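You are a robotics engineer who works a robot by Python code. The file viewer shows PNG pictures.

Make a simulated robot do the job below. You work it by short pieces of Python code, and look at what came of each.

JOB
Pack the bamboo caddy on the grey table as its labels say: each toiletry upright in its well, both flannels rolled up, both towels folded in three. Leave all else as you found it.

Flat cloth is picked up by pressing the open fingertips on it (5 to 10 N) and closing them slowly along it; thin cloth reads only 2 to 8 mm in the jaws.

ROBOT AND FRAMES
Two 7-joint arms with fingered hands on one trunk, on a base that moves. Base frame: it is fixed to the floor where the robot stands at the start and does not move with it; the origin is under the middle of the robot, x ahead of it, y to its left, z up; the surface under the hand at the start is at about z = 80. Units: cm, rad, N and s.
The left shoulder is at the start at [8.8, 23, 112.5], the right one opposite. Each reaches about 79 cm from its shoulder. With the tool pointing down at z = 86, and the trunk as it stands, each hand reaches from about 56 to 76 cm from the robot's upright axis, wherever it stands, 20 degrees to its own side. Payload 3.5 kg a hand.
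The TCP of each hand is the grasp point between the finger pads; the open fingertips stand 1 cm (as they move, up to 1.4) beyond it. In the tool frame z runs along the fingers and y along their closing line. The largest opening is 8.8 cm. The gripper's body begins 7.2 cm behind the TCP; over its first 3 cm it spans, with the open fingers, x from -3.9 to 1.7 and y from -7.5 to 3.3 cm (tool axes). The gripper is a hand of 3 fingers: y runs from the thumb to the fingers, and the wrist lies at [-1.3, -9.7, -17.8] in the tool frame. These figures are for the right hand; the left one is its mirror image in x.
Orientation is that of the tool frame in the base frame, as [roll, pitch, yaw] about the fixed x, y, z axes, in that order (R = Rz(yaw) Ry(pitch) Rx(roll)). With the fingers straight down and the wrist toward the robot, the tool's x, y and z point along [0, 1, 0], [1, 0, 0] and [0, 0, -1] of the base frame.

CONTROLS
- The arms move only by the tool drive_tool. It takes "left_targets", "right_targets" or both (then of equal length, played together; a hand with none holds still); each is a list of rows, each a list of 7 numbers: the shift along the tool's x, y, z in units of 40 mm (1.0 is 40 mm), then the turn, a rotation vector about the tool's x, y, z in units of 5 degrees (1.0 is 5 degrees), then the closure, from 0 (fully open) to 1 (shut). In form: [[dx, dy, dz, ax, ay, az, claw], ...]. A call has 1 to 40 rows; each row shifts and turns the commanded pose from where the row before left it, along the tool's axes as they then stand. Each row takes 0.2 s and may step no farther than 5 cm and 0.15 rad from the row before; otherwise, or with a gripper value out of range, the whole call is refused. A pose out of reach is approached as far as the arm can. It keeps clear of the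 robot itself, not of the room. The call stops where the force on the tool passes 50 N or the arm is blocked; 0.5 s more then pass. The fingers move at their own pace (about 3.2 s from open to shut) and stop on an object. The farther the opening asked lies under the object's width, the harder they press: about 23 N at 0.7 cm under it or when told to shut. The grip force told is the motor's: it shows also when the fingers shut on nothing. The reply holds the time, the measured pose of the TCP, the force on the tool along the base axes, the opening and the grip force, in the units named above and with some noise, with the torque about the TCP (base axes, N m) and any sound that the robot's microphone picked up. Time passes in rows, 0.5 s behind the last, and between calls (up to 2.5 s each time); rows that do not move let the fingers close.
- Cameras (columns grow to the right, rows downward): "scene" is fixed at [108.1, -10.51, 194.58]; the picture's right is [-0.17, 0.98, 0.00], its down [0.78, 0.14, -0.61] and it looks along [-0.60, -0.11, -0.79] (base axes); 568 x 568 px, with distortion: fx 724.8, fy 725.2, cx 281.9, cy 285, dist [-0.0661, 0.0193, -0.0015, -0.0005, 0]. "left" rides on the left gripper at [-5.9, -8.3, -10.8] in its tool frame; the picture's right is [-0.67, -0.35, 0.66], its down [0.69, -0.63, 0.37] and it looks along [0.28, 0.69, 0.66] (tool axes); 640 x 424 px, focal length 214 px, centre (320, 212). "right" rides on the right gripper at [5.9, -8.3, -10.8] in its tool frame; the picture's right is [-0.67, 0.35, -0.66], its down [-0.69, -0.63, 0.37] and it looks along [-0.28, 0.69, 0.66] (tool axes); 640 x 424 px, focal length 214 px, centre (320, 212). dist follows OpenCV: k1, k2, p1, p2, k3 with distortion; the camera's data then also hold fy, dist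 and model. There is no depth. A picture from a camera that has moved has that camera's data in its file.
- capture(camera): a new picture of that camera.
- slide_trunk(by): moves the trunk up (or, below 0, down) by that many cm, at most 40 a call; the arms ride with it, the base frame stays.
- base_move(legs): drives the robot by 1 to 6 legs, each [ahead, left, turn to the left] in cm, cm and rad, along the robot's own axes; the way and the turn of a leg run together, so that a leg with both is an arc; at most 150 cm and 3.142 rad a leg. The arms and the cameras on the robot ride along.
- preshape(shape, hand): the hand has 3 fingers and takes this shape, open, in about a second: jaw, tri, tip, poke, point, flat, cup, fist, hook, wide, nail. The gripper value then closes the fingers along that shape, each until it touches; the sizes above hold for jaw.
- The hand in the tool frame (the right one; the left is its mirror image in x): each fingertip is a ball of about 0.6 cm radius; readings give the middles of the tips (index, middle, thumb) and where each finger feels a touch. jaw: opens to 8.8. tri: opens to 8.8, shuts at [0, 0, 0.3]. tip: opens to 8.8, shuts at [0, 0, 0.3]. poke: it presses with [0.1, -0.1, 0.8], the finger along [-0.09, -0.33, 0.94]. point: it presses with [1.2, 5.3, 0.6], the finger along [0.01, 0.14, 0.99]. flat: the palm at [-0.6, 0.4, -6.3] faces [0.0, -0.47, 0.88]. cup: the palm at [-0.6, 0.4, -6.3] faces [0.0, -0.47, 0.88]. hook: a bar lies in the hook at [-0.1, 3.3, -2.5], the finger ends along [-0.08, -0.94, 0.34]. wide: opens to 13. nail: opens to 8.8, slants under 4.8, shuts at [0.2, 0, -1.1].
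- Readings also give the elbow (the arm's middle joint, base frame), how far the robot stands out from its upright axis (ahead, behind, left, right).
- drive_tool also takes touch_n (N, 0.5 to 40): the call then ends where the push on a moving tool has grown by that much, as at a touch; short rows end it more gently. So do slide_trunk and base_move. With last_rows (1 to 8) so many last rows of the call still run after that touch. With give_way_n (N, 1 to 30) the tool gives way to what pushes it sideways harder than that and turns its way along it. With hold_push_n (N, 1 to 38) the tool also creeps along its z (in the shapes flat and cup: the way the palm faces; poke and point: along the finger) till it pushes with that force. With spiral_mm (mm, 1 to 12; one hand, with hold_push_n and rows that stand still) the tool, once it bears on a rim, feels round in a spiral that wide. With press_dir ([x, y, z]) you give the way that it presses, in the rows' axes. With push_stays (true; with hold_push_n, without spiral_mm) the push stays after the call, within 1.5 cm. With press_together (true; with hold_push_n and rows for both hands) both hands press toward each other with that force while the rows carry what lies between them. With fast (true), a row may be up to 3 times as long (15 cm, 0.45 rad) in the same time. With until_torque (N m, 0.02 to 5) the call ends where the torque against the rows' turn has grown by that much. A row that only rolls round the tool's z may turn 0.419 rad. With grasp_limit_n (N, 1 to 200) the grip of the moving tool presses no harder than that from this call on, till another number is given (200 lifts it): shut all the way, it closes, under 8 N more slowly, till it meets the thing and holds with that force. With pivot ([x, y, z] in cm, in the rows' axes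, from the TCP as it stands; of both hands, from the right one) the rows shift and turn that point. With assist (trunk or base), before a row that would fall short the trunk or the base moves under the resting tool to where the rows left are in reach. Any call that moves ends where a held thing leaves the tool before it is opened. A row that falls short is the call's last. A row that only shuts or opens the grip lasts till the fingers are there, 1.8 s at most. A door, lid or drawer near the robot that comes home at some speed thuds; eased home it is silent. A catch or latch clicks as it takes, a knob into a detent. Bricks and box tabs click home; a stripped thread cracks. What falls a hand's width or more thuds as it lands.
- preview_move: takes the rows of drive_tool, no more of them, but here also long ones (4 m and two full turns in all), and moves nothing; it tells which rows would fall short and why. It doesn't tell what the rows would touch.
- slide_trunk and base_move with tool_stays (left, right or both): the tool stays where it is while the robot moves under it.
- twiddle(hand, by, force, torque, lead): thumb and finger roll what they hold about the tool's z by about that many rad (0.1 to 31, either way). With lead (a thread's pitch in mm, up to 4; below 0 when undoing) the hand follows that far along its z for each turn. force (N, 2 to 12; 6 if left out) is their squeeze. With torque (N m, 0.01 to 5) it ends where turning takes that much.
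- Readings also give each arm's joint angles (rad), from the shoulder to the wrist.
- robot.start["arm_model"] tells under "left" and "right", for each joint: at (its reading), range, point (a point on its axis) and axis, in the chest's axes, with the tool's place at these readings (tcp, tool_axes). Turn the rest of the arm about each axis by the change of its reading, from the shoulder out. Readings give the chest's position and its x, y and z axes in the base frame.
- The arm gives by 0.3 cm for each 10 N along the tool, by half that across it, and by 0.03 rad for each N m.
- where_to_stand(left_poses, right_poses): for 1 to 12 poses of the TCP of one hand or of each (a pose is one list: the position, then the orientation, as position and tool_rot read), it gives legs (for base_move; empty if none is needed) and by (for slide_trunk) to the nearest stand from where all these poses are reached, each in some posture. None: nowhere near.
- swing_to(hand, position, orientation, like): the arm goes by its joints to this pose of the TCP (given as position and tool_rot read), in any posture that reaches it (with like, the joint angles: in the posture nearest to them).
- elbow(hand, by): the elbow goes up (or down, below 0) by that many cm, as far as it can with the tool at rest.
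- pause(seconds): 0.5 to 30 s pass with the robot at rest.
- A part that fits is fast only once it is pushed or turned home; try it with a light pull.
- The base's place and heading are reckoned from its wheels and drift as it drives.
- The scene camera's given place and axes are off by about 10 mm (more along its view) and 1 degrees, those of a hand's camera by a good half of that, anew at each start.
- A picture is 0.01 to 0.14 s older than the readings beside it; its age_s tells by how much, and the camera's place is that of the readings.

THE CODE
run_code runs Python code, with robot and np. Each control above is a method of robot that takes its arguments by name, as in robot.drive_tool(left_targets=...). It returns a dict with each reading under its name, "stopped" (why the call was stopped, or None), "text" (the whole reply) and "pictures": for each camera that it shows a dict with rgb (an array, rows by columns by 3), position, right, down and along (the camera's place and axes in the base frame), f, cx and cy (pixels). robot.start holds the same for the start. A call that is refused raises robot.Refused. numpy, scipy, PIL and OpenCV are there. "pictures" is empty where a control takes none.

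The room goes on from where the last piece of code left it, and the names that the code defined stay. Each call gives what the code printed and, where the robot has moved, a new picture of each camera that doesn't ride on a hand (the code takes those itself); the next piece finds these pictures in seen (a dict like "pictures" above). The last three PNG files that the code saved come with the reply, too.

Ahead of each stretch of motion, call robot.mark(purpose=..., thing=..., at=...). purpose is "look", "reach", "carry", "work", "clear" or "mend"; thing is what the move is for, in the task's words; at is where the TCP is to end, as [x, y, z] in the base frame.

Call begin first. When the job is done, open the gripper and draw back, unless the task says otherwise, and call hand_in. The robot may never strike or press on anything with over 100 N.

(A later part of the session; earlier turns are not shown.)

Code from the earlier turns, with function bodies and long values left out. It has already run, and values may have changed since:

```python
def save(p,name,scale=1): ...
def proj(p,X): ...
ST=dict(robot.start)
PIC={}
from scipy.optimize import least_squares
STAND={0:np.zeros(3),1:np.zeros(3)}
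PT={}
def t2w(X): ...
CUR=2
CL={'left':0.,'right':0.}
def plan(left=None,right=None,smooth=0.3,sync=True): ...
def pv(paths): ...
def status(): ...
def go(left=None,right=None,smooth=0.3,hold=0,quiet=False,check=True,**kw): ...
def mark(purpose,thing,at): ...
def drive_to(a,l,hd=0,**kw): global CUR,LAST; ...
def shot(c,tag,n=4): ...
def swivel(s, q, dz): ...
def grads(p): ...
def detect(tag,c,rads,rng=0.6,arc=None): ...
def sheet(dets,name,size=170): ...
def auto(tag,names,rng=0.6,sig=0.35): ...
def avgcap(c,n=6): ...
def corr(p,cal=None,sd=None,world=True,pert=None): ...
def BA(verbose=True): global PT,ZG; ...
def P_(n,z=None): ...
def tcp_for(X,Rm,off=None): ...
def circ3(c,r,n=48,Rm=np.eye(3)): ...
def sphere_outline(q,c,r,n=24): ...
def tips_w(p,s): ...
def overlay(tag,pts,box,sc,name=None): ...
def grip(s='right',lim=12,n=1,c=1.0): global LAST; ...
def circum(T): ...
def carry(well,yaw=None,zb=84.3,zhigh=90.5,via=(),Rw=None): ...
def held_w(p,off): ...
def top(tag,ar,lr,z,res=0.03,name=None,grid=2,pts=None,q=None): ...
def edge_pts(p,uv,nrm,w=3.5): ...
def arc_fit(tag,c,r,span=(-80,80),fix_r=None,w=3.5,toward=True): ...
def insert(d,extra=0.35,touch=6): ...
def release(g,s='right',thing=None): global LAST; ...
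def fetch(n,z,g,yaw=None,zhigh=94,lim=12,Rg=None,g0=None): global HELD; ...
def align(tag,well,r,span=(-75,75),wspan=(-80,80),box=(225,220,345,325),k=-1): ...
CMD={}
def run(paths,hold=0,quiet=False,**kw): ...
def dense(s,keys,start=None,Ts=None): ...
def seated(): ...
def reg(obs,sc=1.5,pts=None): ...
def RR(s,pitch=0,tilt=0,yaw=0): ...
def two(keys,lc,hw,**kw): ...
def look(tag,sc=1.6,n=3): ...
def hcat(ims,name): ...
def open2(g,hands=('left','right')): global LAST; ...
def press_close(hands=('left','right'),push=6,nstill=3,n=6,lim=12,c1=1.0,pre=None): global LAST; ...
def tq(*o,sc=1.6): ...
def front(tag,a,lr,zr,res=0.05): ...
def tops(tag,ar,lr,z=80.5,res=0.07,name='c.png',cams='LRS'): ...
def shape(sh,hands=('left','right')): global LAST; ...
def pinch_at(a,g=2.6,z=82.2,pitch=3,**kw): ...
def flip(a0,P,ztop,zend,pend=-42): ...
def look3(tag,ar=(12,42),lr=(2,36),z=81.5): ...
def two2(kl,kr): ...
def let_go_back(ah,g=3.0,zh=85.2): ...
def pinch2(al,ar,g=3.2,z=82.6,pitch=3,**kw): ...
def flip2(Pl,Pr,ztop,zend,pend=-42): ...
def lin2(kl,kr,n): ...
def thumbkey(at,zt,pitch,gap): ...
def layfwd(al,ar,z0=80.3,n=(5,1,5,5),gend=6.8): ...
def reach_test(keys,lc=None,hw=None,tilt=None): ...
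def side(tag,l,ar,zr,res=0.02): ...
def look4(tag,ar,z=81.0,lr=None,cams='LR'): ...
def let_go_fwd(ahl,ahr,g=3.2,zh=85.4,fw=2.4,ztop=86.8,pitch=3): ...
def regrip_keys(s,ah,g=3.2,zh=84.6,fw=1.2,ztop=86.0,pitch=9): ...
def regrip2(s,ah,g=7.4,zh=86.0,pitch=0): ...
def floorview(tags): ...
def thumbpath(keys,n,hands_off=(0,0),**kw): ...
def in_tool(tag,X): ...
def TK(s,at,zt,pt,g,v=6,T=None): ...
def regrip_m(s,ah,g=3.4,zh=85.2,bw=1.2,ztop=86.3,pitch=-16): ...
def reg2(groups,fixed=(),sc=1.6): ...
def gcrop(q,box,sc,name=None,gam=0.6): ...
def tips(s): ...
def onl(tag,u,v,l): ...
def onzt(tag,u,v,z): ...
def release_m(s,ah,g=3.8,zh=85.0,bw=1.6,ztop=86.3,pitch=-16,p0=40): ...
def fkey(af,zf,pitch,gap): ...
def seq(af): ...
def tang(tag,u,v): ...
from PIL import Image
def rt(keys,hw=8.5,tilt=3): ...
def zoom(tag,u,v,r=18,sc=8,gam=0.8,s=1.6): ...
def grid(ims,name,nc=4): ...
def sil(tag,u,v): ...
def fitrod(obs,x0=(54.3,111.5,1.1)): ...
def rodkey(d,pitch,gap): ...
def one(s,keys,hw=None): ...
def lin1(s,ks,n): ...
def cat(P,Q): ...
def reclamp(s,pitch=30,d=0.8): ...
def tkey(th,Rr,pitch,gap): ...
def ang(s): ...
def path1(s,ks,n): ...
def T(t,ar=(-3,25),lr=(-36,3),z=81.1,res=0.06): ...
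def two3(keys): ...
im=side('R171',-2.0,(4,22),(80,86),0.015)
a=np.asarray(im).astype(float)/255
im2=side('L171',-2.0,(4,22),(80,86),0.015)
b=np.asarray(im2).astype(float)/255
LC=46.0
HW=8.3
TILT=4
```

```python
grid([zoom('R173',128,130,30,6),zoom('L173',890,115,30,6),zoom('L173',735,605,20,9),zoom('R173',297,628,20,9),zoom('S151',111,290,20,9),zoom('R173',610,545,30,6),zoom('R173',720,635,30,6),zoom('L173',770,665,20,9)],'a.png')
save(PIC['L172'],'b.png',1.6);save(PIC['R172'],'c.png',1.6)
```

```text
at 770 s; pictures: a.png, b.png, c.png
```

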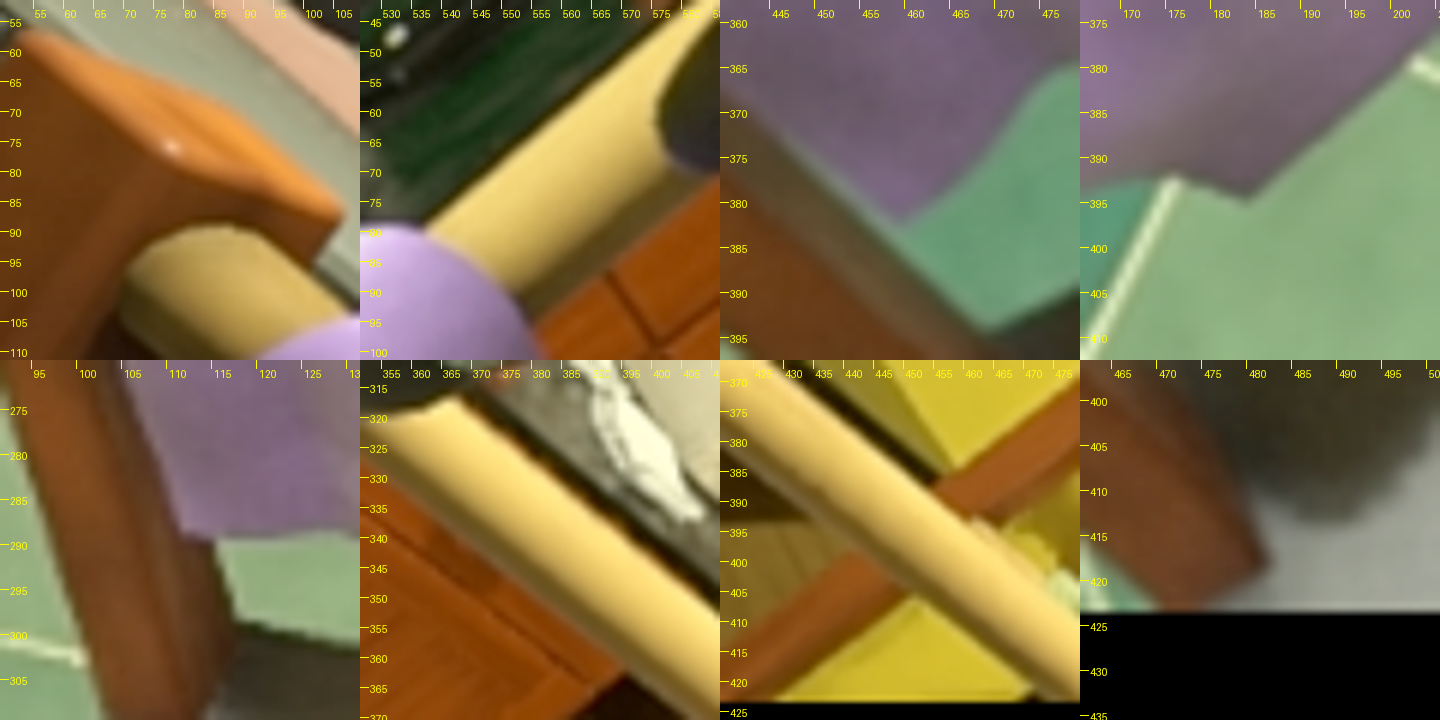

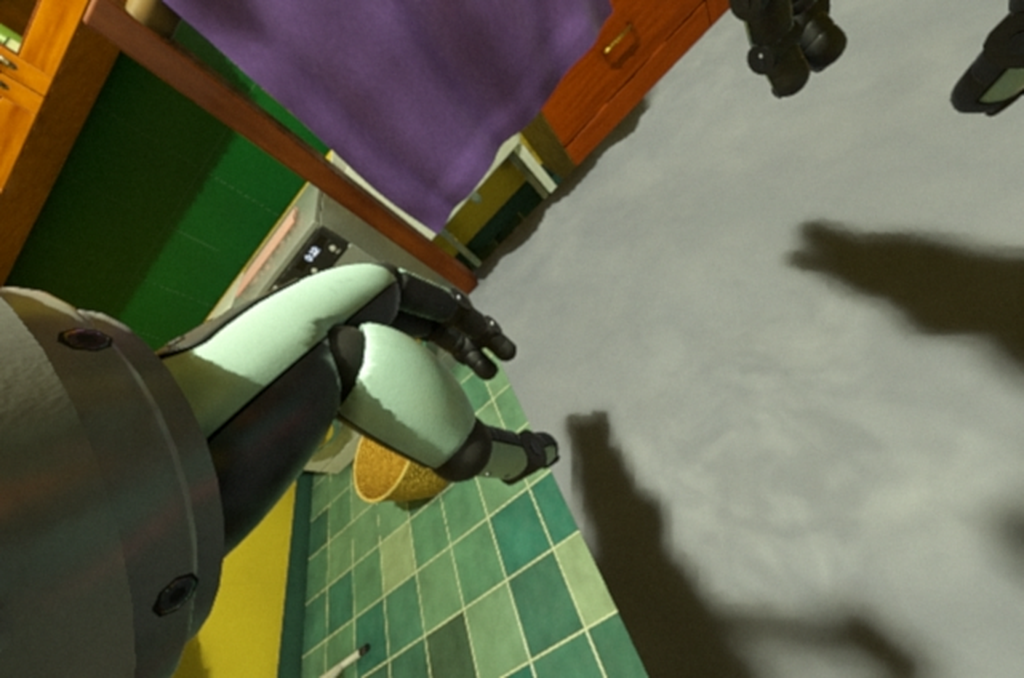

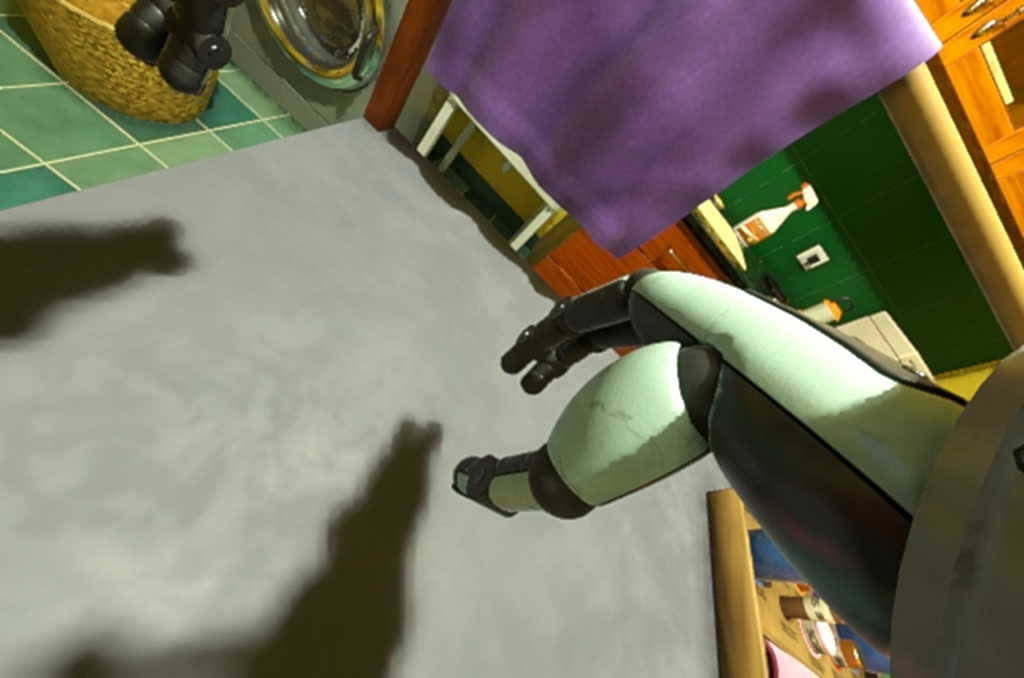

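```python
reg2([[('S151',111.8,289),('L173',459.5,382.8),('L172',273,145.5),('R172',265.3,41.5)]],
     fixed=[('R173',[53.1,33.6,90.4],184.3,395.3),('R172',[53.1,33.6,90.4],386.5,161),('R173','postR',80,72.5),('R172','cadNR',443,306.5)],sc=1)
obs2=[('L173',537.5,79,1),('L173',577,44,1),('L173',554,95,-1),('L173',585,71.5,-1),('R173',94,90.5,1),('R173',107,102.5,1),('R173',69,105,-1),
('R173',368,316.5,1),('R173',411,352.5,1),('R173',351.5,327.5,-1),('R173',396,362.5,-1),('R173',455,387,1),('R173',452,405.5,-1),('R172',549,58,-1),('R172',628,215,-1)]
fitrod(obs2);fitrod(obs2[:7]+obs2[-2:])
print('purple edges',onzt('S151',95,179.5,113.6),onzt('S151',251.5,210.5,113.6))
status()
```

```text
shift [0.01 0.43 0.02] res [ 1.8 -0.9  0.2  2.4 -0.9  1.4  0.7 -0.1 -0.4 -0.1  0.3  0.3  1.5 -0.6 17.6 -0.4] robot [-27.21  46.21   0.02] [array([52.1, 58.6, 89.1])]
[ 54.83 112.01   1.16] [-0.03  0.07  0.18  0.06 -0.08 -0.17 -0.11  0.01 -0.02 -0.09 -0.08  0.22  0.06  0.12 -0.15]
[ 54.89 111.98   1.12] [ 0.03  0.12  0.14  0.02 -0.03 -0.12 -0.15  0.13 -0.14]
purple edges [ 55.1   58.29 113.6 ] [ 55.15  32.91 113.6 ]
  left [ 43.84  54.79 118.08] z [ 0.58 -0.06 -0.81] y [0.81 0.01 0.58] F [-0.64 -1.78 -0.2 ] gap 2.83 grip 0.2 elbow [  7.09  79.24 124.4 ]
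  right [ 44.15  38.25 118.08] z [ 0.59  0.08 -0.81] y [0.81 0.01 0.59] F [-2.34  0.41 -0.5 ] gap 2.8 grip 0.2 elbow [  8.89  12.9  120.5 ]
  t 770.5 stopped None robot [-27.21  46.21   0.02] trunk [-19.3, 26.1] {}
at 770 s; pictures: none, as the robot has not moved
```

```python
fixed=[('R173',[53.1,33.6,90.4],184.3,395.3),('R172',[53.1,33.6,90.4],386.5,161),('R173','postR',80,72.5),('R172','cadNR',457.3,305.3)]
x0=STAND[CUR].copy()
def f(x):
    STAND[CUR]=x;r=[]
    for t,n,u,v in fixed: r+=list(proj(corr(PIC[t]),PT[n] if isinstance(n,str) else t2w(n))[0]-[u,v])
    for t,u,v,sg in obs2:
        o,d=sil(t,u,v);n=np.array([-d[2],d[0]]);n/=np.linalg.norm(n);r.append((n@(o[[0,2]]-[54.38,112.03])-sg*1.14)/0.1)
    return np.array(r)
s=least_squares(f,x0,loss='soft_l1');STAND[CUR]=s.x;print(s.x-x0,np.round(s.fun,1));status()
fitrod(obs2)
print('front-left',tq(('S151',111.8,289),('L173',459.5,382.8),('L172',273,145.5),('R172',265.3,41.5),sc=1))
hcat([front('L173',53.0,(30,64),(86,117),0.06),front('R173',53.0,(30,64),(86,117),0.06)],'a.png')
```

```text
[ 0.03 -0.71 -0.01] [ 0.3 -2.   0.4 -0.3  0.8 -1.   3.1 -1.4  0.6  1.4  2.3  1.   1.   0.1  0.7  0.7  0.  -0.6 -0.9  2.  -0.1  0.4 -1.9]
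  left [ 43.82  54.86 118.08] z [ 0.58 -0.06 -0.81] y [0.81 0.   0.58] F [-0.65 -1.77 -0.2 ] gap 2.83 grip 0.2 elbow [  7.29  79.64 124.4 ]
  right [ 43.98  38.32 118.08] z [ 0.59  0.07 -0.81] y [0.81 0.   0.59] F [-2.34  0.43 -0.5 ] gap 2.8 grip 0.2 elbow [  8.49  13.28 120.5 ]
  t 770.5 stopped None robot [-27.31  46.92   0.01] trunk [-19.3, 26.1] {}
[ 54.54 112.02   1.17] [-0.02  0.06  0.2   0.07  0.01 -0.08  0.03 -0.01 -0.08 -0.1  -0.13  0.12 -0.05  0.1  -0.12]
front-left (array([51.99, 58.51, 89.12]), [0.26, 0.25, 0.21, 0.15])
at 770 s; pictures: a.png
```

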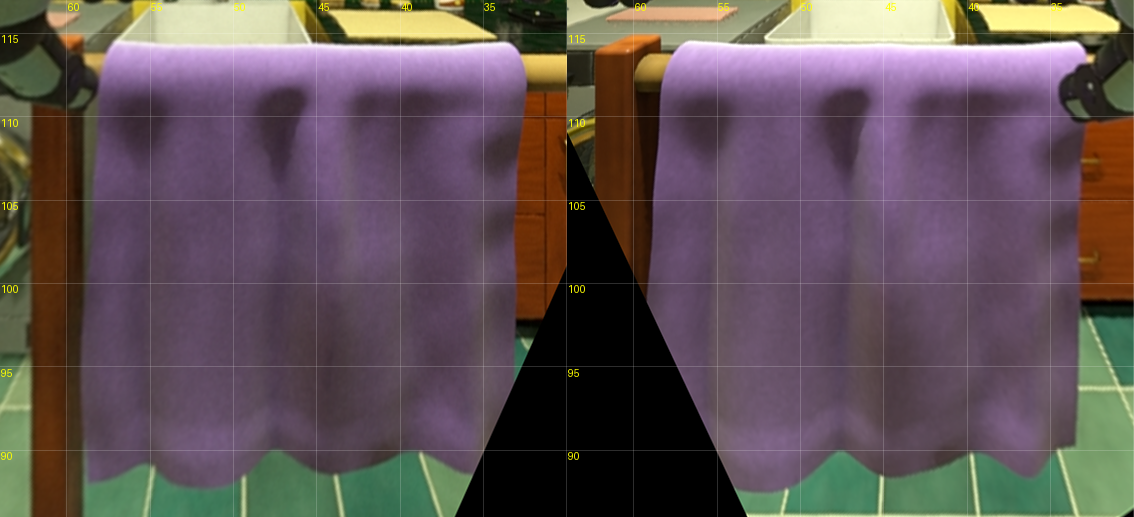

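```python
C=np.array([54.3,111.95]);LC=45.6
def stroke(th0,th1,p0=41,p1=31,n=7,gap=3.0,R0=1.8,R1=1.8):
    return [tkey(th,r,p,gap) for th,p,r in zip(np.linspace(th0,th1,n),np.linspace(p0,p1,n),np.linspace(R0,R1,n))]
kl=stroke(-8,98);kr=stroke(-14,106)
A=plan(**{'left':one('left',[(51.5,117.8,40,3.0,16),tkey(-8,2.7,41,3.0)+(10,)])['left'],'right':one('right',[(51.5,117.8,40,3.0,16),tkey(-14,2.7,41,3.0)+(10,)])['right']},smooth=0.3)
def ext(P,kl,kr,nl,nr=None):
    sv=dict(CMD);cl=dict(CL)
    for s in P: CMD[s]=P[s][-1][:2];CL[s]=P[s][-1][2]
    Q={'left':lin2(kl,kl,nl)['left'],'right':lin2(kr,kr,nr or nl)['right']}
    CMD.clear();CMD.update(sv);CL.update(cl)
    return {s:P[s]+Q[s][1:] for s in P}
P=ext(A,kl,kr,[3]+[1]*6)
t=pv(P)['text'];print(len(P['left']),t[:300])
if t.startswith('every'):
    mark('work','purple towel',(kl[-1][0],LC+HW,kl[-1][1]))
    run(P,hold=1)
    print(ang('left'),ang('right'))
    look('174');gcrop(PIC['S174'],(90,260,280,360),6,'c.png',0.7)
```

```text
17 every row is in reach
left fingertips at the last pose, as now bent (base frame): [[24.9, -34.1, 113.8], [24.6, -35.5, 113.7], [28.4, -35.4, 111.6]]
right fingertips at the last pose, as now bent (base frame): [[28.1, -18.9, 113.5], [28.3, -17.5, 113.4], [31.8, -19.2, 111.4]]
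  left [ 54.39  53.86 113.07] z [ 0.52 -0.07 -0.85] y [ 0.86 -0.    0.52] F [-2.88  0.11  1.1 ] gap 3.05 grip 0.0 elbow [ 10.37  67.82 119.1 ]
  right [ 54.28  37.3  112.78] z [ 0.51  0.07 -0.85] y [0.86 0.   0.52] F [-1.93  1.43 -2.4 ] gap 2.94 grip 0.1 elbow [ 10.98  22.39 117.8 ]
  t 774.4 stopped None robot [-27.3   46.92   0.01] trunk [-19.3, 26.1] {}
(np.float64(102.6875213738702), np.float64(1.957804893241406)) (np.float64(107.63799556229749), np.float64(2.046191584383043))
at 776 s; pictures: scene, a.png, b.png, c.png
```

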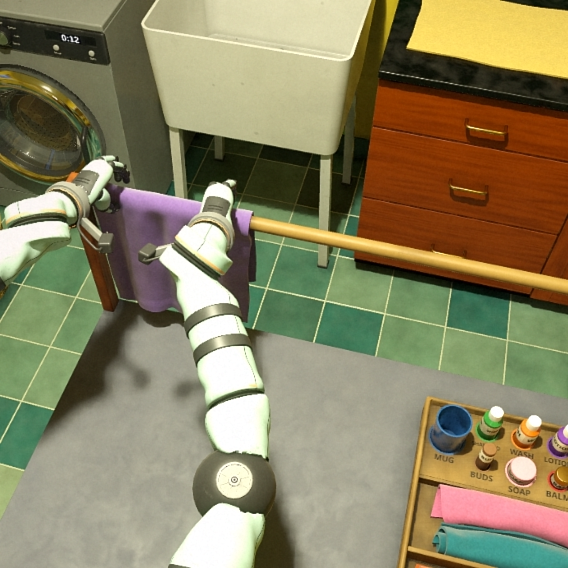

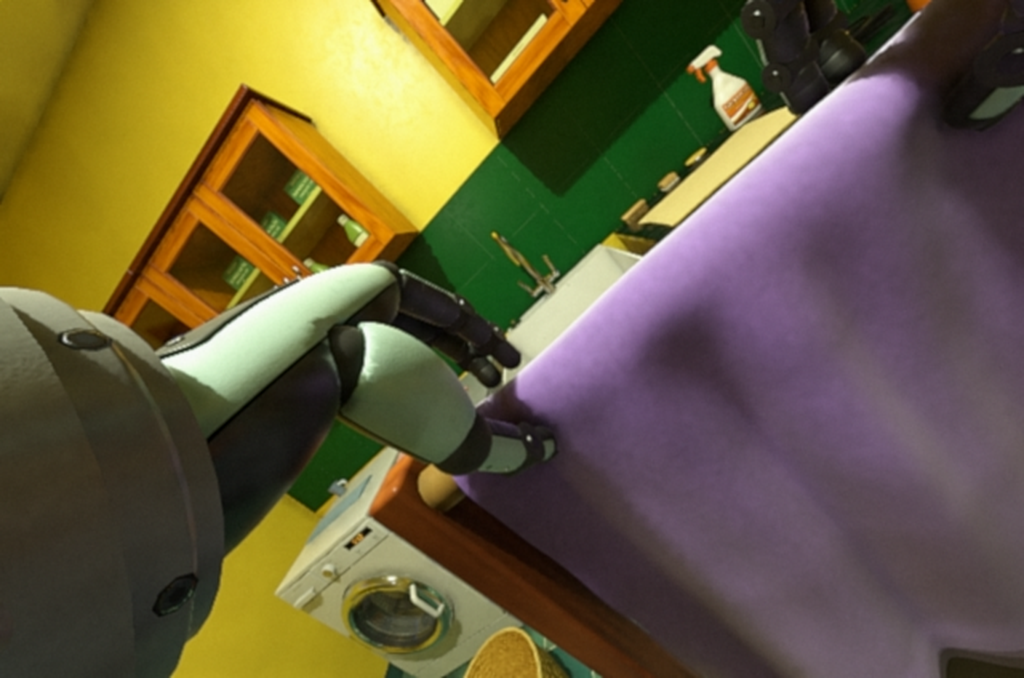

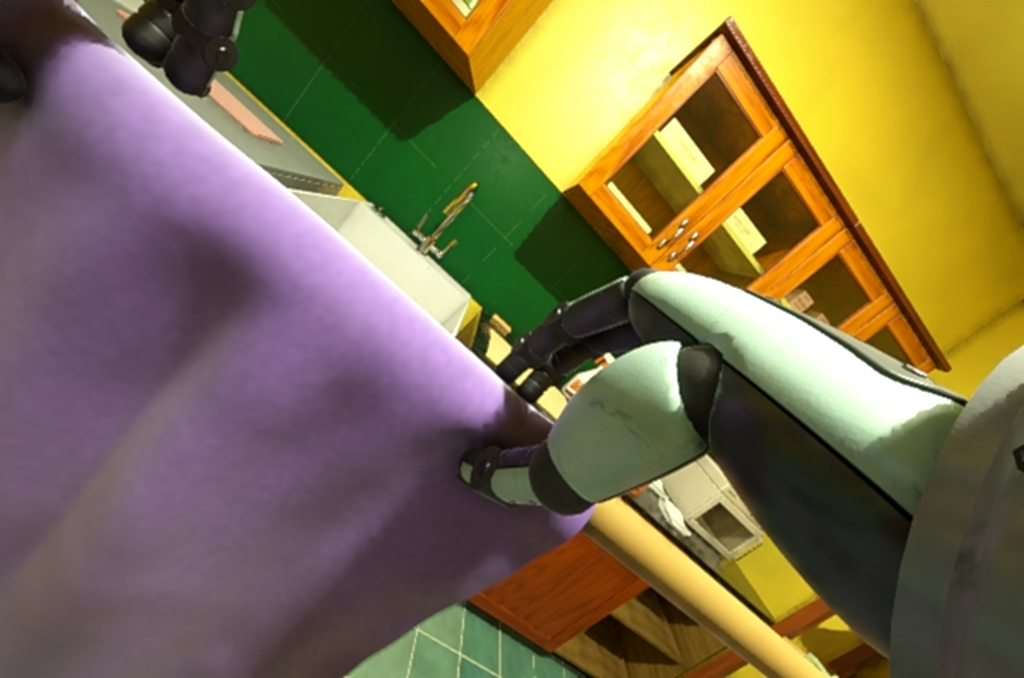

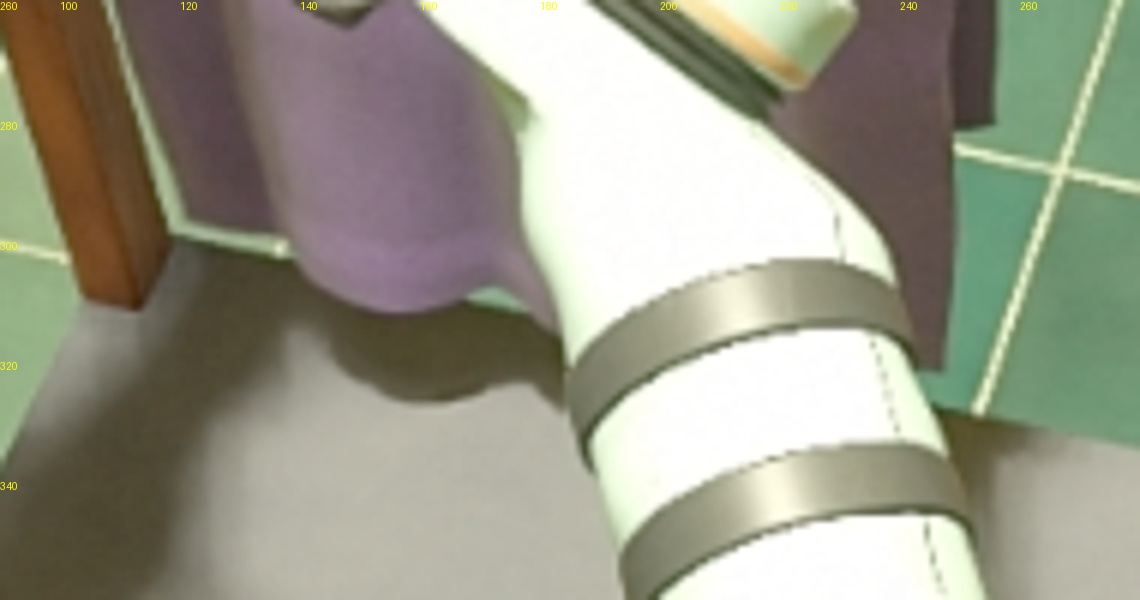

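```python
def ona(tag,u,v,a):
    o,d=sil(tag,u,v);return np.round(o+(a-o[0])/d[0]*d,2)
print('back right',ona('S151',251.5,295.8,55.7),ona('S174',254.3,280,55.7))
print('front right',ona('S151',247,310,53.1),ona('S174',246,320.8,53.1))
gcrop(PIC['S151'],(90,260,280,360),6,'a.png',0.7)
for s in('left','right'): print(s,tips(s))
```

```text
back right [55.7  33.59 90.91] [55.7  32.98 95.67]
front right [53.1  33.68 90.11] [53.1  33.96 86.63]
left [[ 56.3   53.34 113.82]
 [ 56.47  54.72 113.79]
 [ 52.39  53.86 111.52]]
right [[ 56.24  37.86 113.49]
 [ 56.29  36.35 113.48]
 [ 52.35  37.29 111.33]]
at 776 s; pictures: a.png
```

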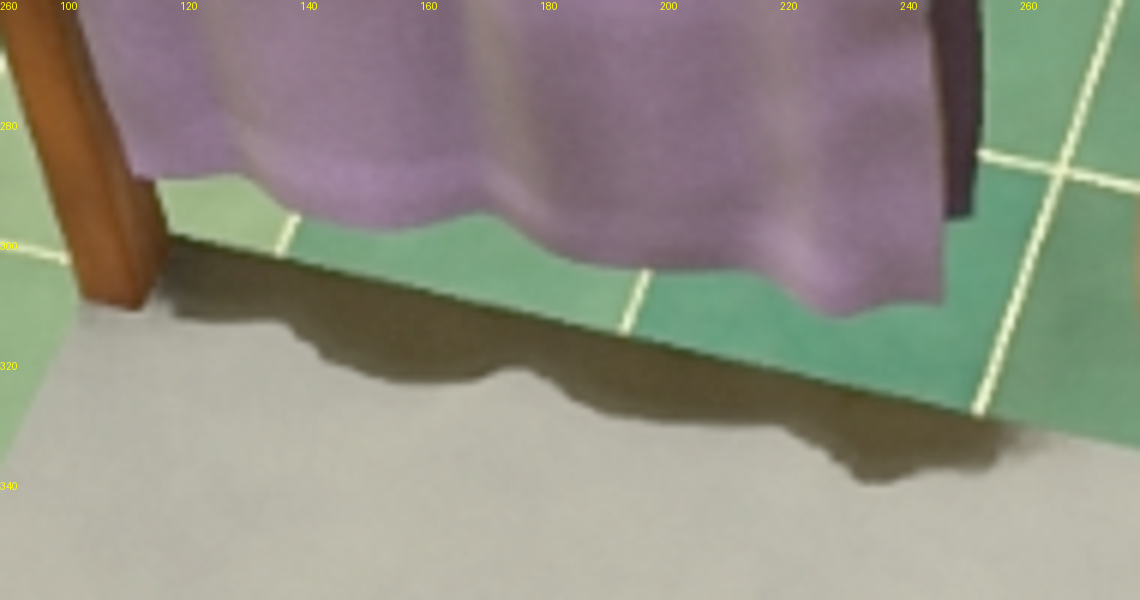

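```python
back=[tkey(95,2.7,31,3.0),tkey(60,2.9,34,3.0),tkey(25,2.9,38,3.0)]
kl=back+[tkey(-12,2.6,41,3.0)]+stroke(-12,100)+[rodkey(0.8,30,2.2),rodkey(0.8,30,0),rodkey(0.8,30,0)]
kr=back+[tkey(-10,2.6,41,3.0)]+stroke(-10,103)+[rodkey(0.8,30,2.2),rodkey(0.8,30,0),rodkey(0.8,30,0)]
P=lin2(kl,kr,[2,1,1,2]+[2]+[1]*6+[2,2,2]);t=pv(P)['text'];print(len(P['left']),t[:200])
if t.startswith('every'):
    mark('work','purple towel',(kl[-1][0],LC+HW,kl[-1][1]))
    run(P,grasp_limit_n=9)
    for s in('left','right'): print(s,tips(s),ST[s+'_fingertips'])
    look('175');gcrop(PIC['S175'],(90,250,280,360),6,'c.png',0.7)
```

```text
21 every row is in reach
left fingertips at the last pose, as now bent (base frame): [[25.3, -34.3, 113.4], [25.0, -35.7, 113.3], [29.0, -35.6, 111.3]]
right fingertips at the last pose, as now bent (bas
  left [ 53.87  53.96 112.82] z [ 0.5  -0.07 -0.86] y [0.87 0.   0.5 ] F [ 0.16 -0.27  4.8 ] gap 2.27 grip 8.9 elbow [ 10.43  68.55 119.1 ]
  right [ 53.86  37.29 112.69] z [ 0.5   0.07 -0.86] y [ 0.86 -0.    0.5 ] F [-1.75  2.5   1.6 ] gap 2.44 grip 9.2 elbow [ 10.95  22.07 118.  ]
  t 781.0 stopped None robot [-27.3   46.92   0.01] trunk [-19.3, 26.1] {'left_mean force': [0.41, 0.67, 4.22], 'right_mean force': [0.78, -3.07, 0.94]}
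left [[ 55.34  53.41 113.46]
 [ 55.56  54.92 113.48]
 [ 52.42  54.   111.86]] [[-0.54, 1.59, 0.22], [0.97, 1.8, 0.21], [0.05, -1.74, 0.1]]
right [[ 55.44  37.73 113.31]
 [ 55.57  36.28 113.31]
 [ 52.33  37.28 111.54]] [[0.43, 1.67, 0.29], [-1.02, 1.79, 0.25], [-0.02, -1.9, 0.22]]
at 782 s; pictures: scene, a.png, b.png, c.png
```

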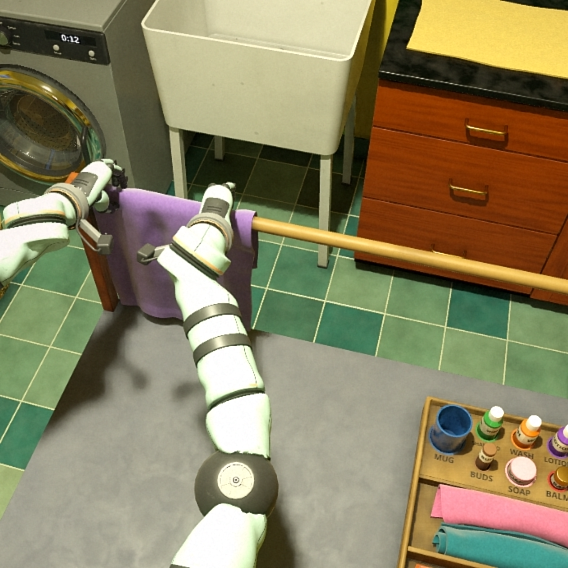

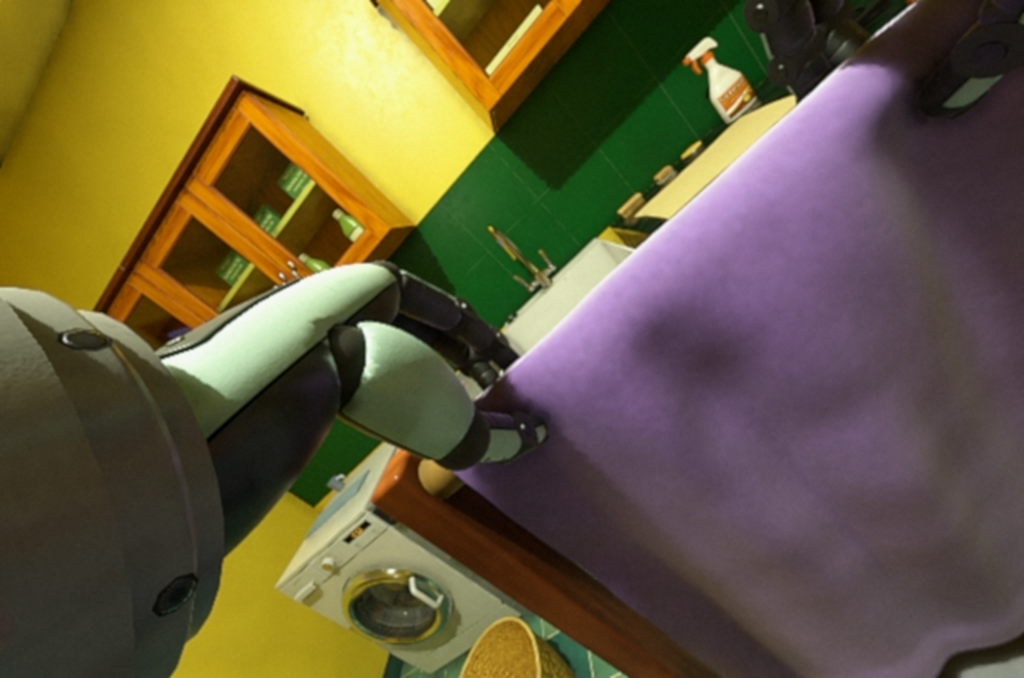

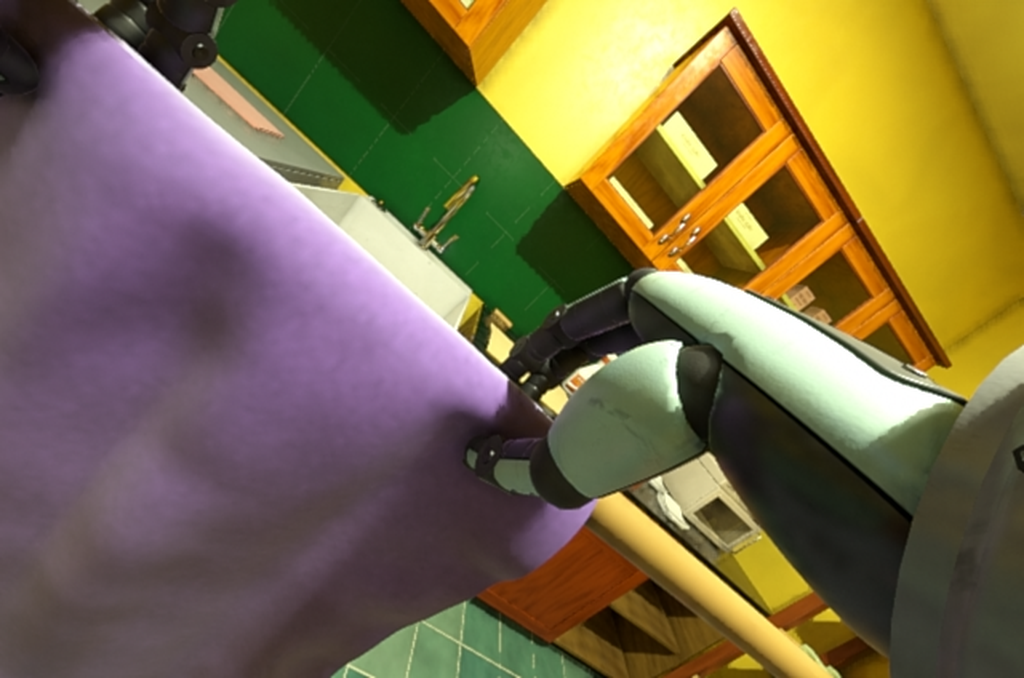

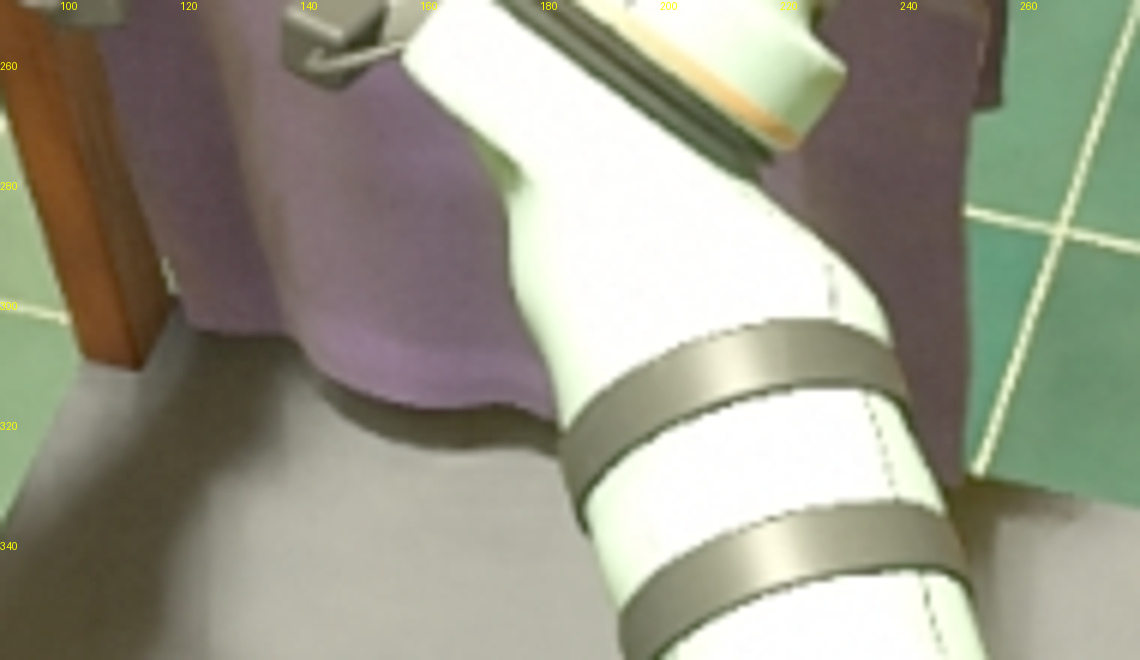

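```python
print('back right',ona('S175',255.3,266.5,55.7))
mark('carry','purple towel',(30,LC+HW,122))
ks=[rodkey(2.2,30,0),rodkey(2.9,30,0)]
P=lin2(ks,ks,[9,4]);run(P,grasp_limit_n=13)
for s in('left','right'): print(s,ST[s+'_fingertips'])
ok=all(ST[s+'_fingertips'][2][1]<-0.4 for s in('left','right'))
if ok:
    HW=8.4
    go(**two([(50,119,28,0,10),(42,122.5,24,0,13),(30,121.5,15,0,14)],LC,HW,tilt=TILT),smooth=0.6,grasp_limit_n=15)
    for s in('left','right'): print(s,ST[s+'_fingertips'])
look('176',n=2)
```

```text
back right [55.7  32.73 99.45]
  left [ 52.64  53.98 114.46] z [ 0.5  -0.07 -0.86] y [ 0.86 -0.    0.5 ] F [-1.4   0.32 -1.2 ] gap 0.92 grip 13.6 elbow [ 10.12  70.53 120.8 ]
  right [ 52.78  37.3  114.37] z [ 0.5   0.07 -0.87] y [ 0.87 -0.    0.5 ] F [ 0.52  0.93 -1.4 ] gap 0.7 grip 12.6 elbow [ 10.68  20.89 118.8 ]
  t 785.2 stopped None robot [-27.31  46.92   0.01] trunk [-19.3, 26.1] {}
left [[-0.45, 0.74, 0.2], [0.88, 0.95, 0.27], [-0.09, -0.66, 0.08]]
right [[0.37, 0.72, 0.12], [-0.88, 0.62, 0.14], [0.09, -0.77, 0.18]]
  left [ 30.04  54.06 121.51] z [ 0.25 -0.07 -0.96] y [0.97 0.   0.26] F [-0.83 -1.91 -0.4 ] gap 0.62 grip 15.3 elbow [  3.17  81.74 130.1 ]
  right [ 29.95  37.23 121.49] z [ 0.26  0.07 -0.96] y [0.97 0.   0.26] F [ 0.1   0.02 -0.1 ] gap 0.42 grip 15.0 elbow [  4.17  10.03 127.  ]
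  t 789.4 stopped None robot [-27.31  46.92   0.01] trunk [-19.3, 26.1] {}
left [[-0.53, 0.7, 0.34], [1.08, 0.81, 0.25], [-0.09, -0.66, 0.08]]
right [[0.67, 0.69, 0.3], [-0.94, 0.28, 0.26], [0.13, -0.91, 0.18]]
at 790 s; pictures: scene, a.png, b.png
```

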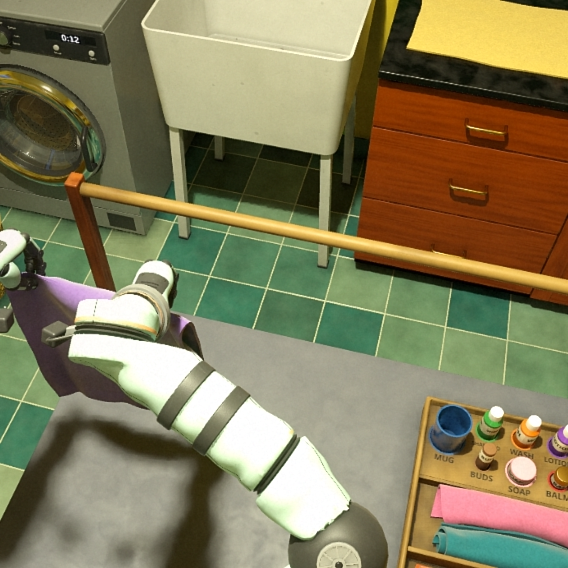

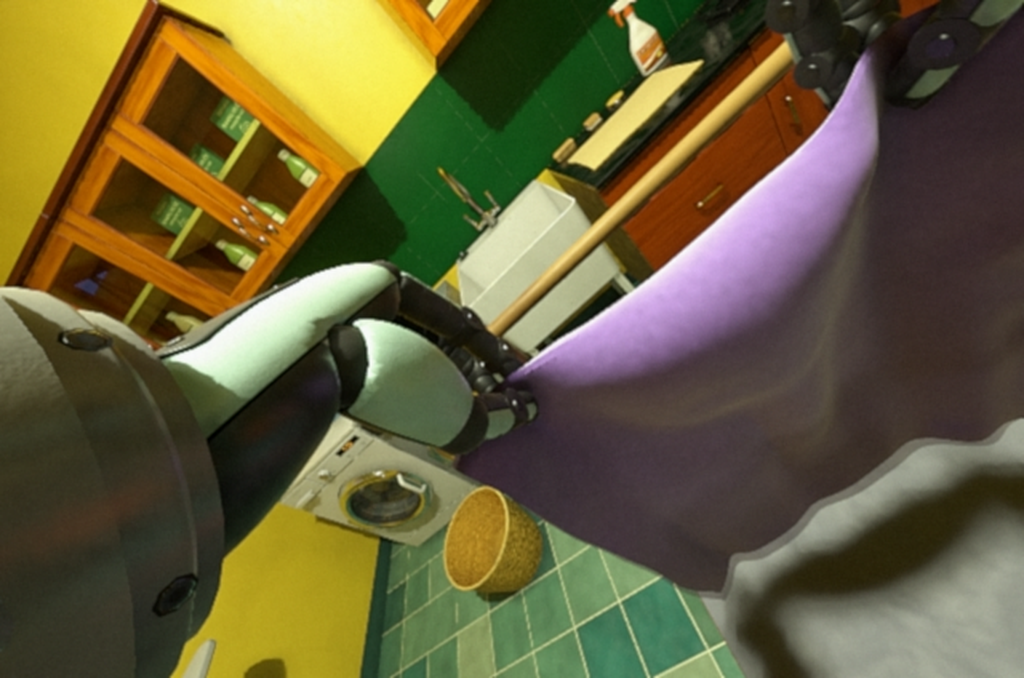

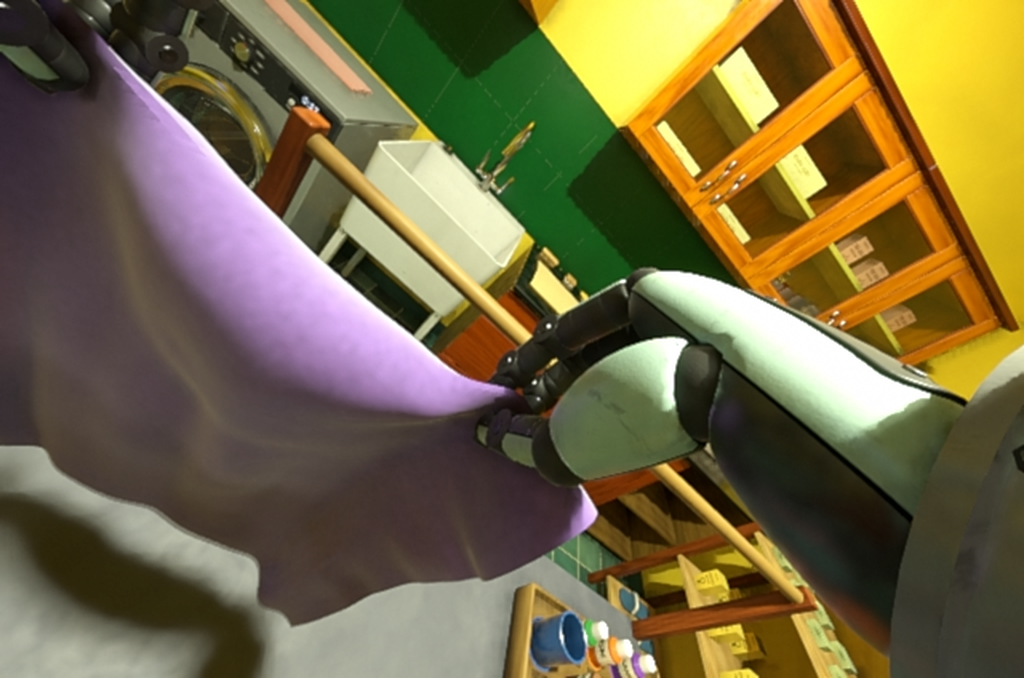

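```python
look('177',n=2)
hcat([zoom('L176',880,60,30,6,0.45),zoom('L177',880,60,30,6,0.45),zoom('R176',510,400,30,6,0.45),zoom('R177',510,400,30,6,0.45)],'a.png')
hcat([zoom('R176',80,50,30,6,0.45),zoom('R177',80,50,30,6,0.45),zoom('L176',510,390,30,6,0.45),zoom('L177',510,390,30,6,0.45)],'b.png')
gcrop(PIC['S177'],(0,220,240,480),4,'c.png',0.7)
```

```text
at 793 s; pictures: a.png, b.png, c.png
```

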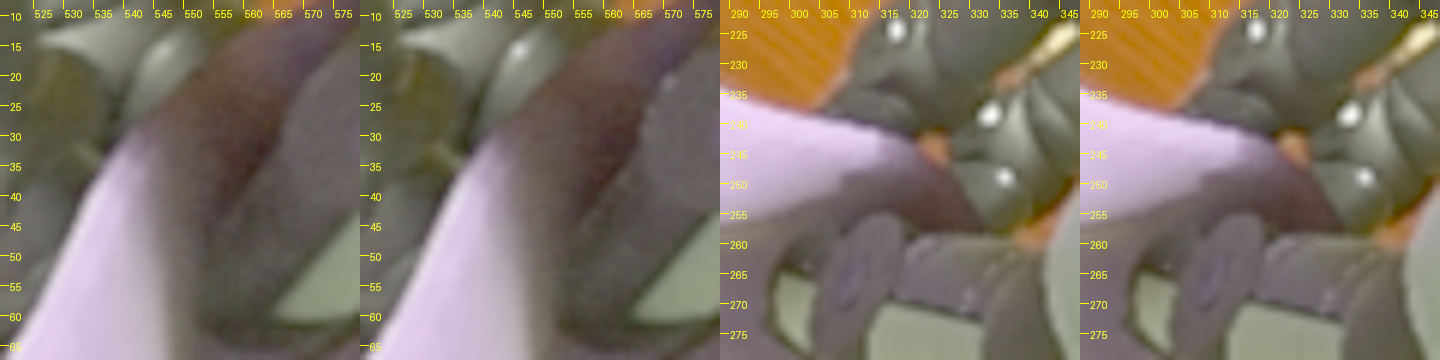

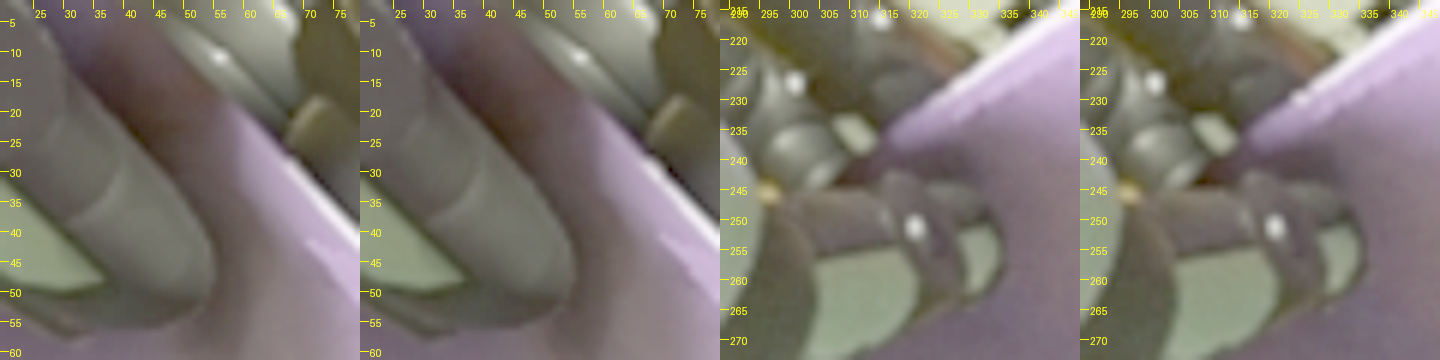

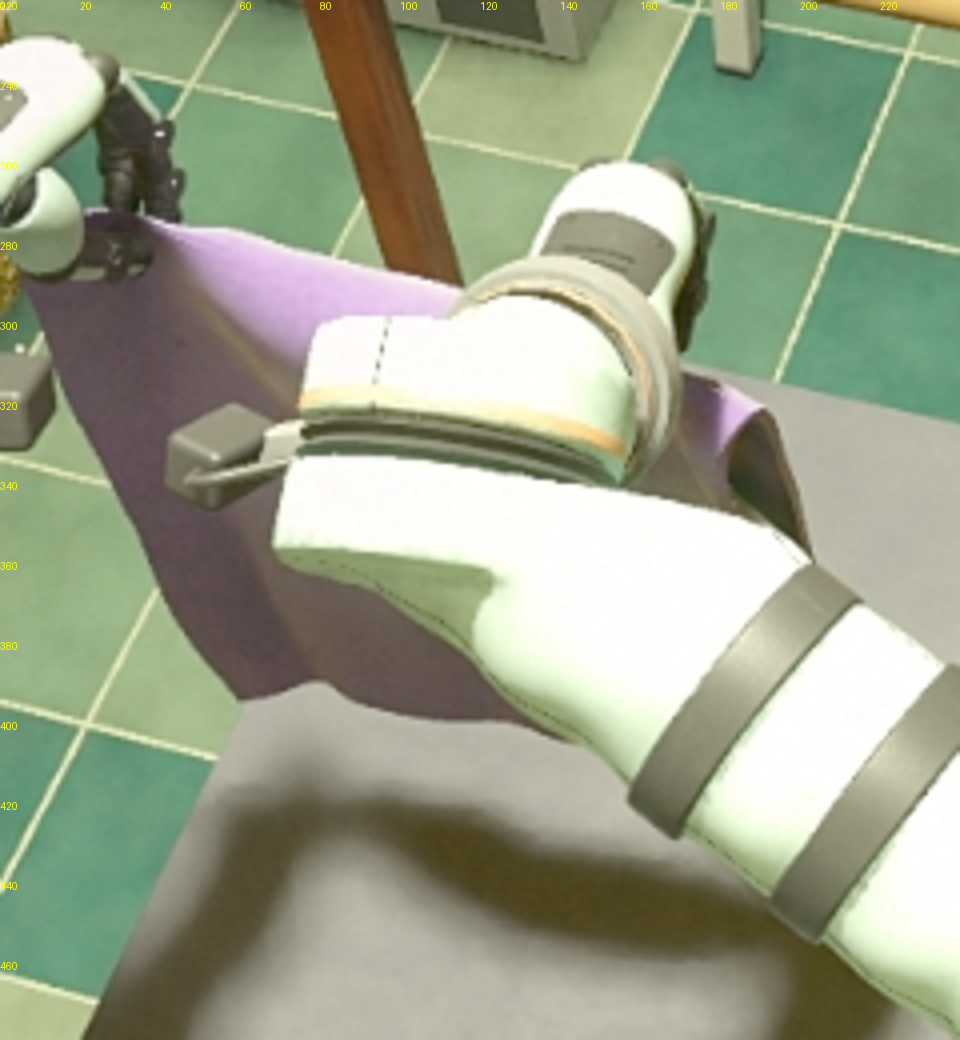

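```python
mark('carry','purple towel',(19.5,-15.5+HW,121.5))
drive_to(-37.7,-15.2)
for s in('left','right'): print(s,ST[s+'_fingertips'])
robot.pause(seconds=1.0) if False else None
look('178',n=2)
```

```text
[[-10.66, -62.08, -0.0085]]
  left [ 19.86  -8.   121.54] z [ 0.25 -0.08 -0.96] y [ 0.97 -0.01  0.26] F [-0.45 -0.3   0.5 ] gap 0.59 grip 15.0 elbow [ -6.61  20.04 130.1 ]
  right [ 19.57 -24.79 121.55] z [ 0.26  0.07 -0.96] y [ 0.97 -0.01  0.26] F [ 0.1   0.02 -0.2 ] gap 0.42 grip 15.1 elbow [ -6.55 -51.57 127.  ]
  t 797.0 stopped None robot [-38.08 -13.99  -0.01] trunk [-19.3, 26.2] {}
left [[-0.53, 0.7, 0.34], [1.08, 0.81, 0.25], [-0.09, -0.66, 0.08]]
right [[0.73, 0.55, 0.2], [-0.94, 0.28, 0.26], [0.13, -0.91, 0.18]]
at 798 s; pictures: scene, a.png, b.png
```

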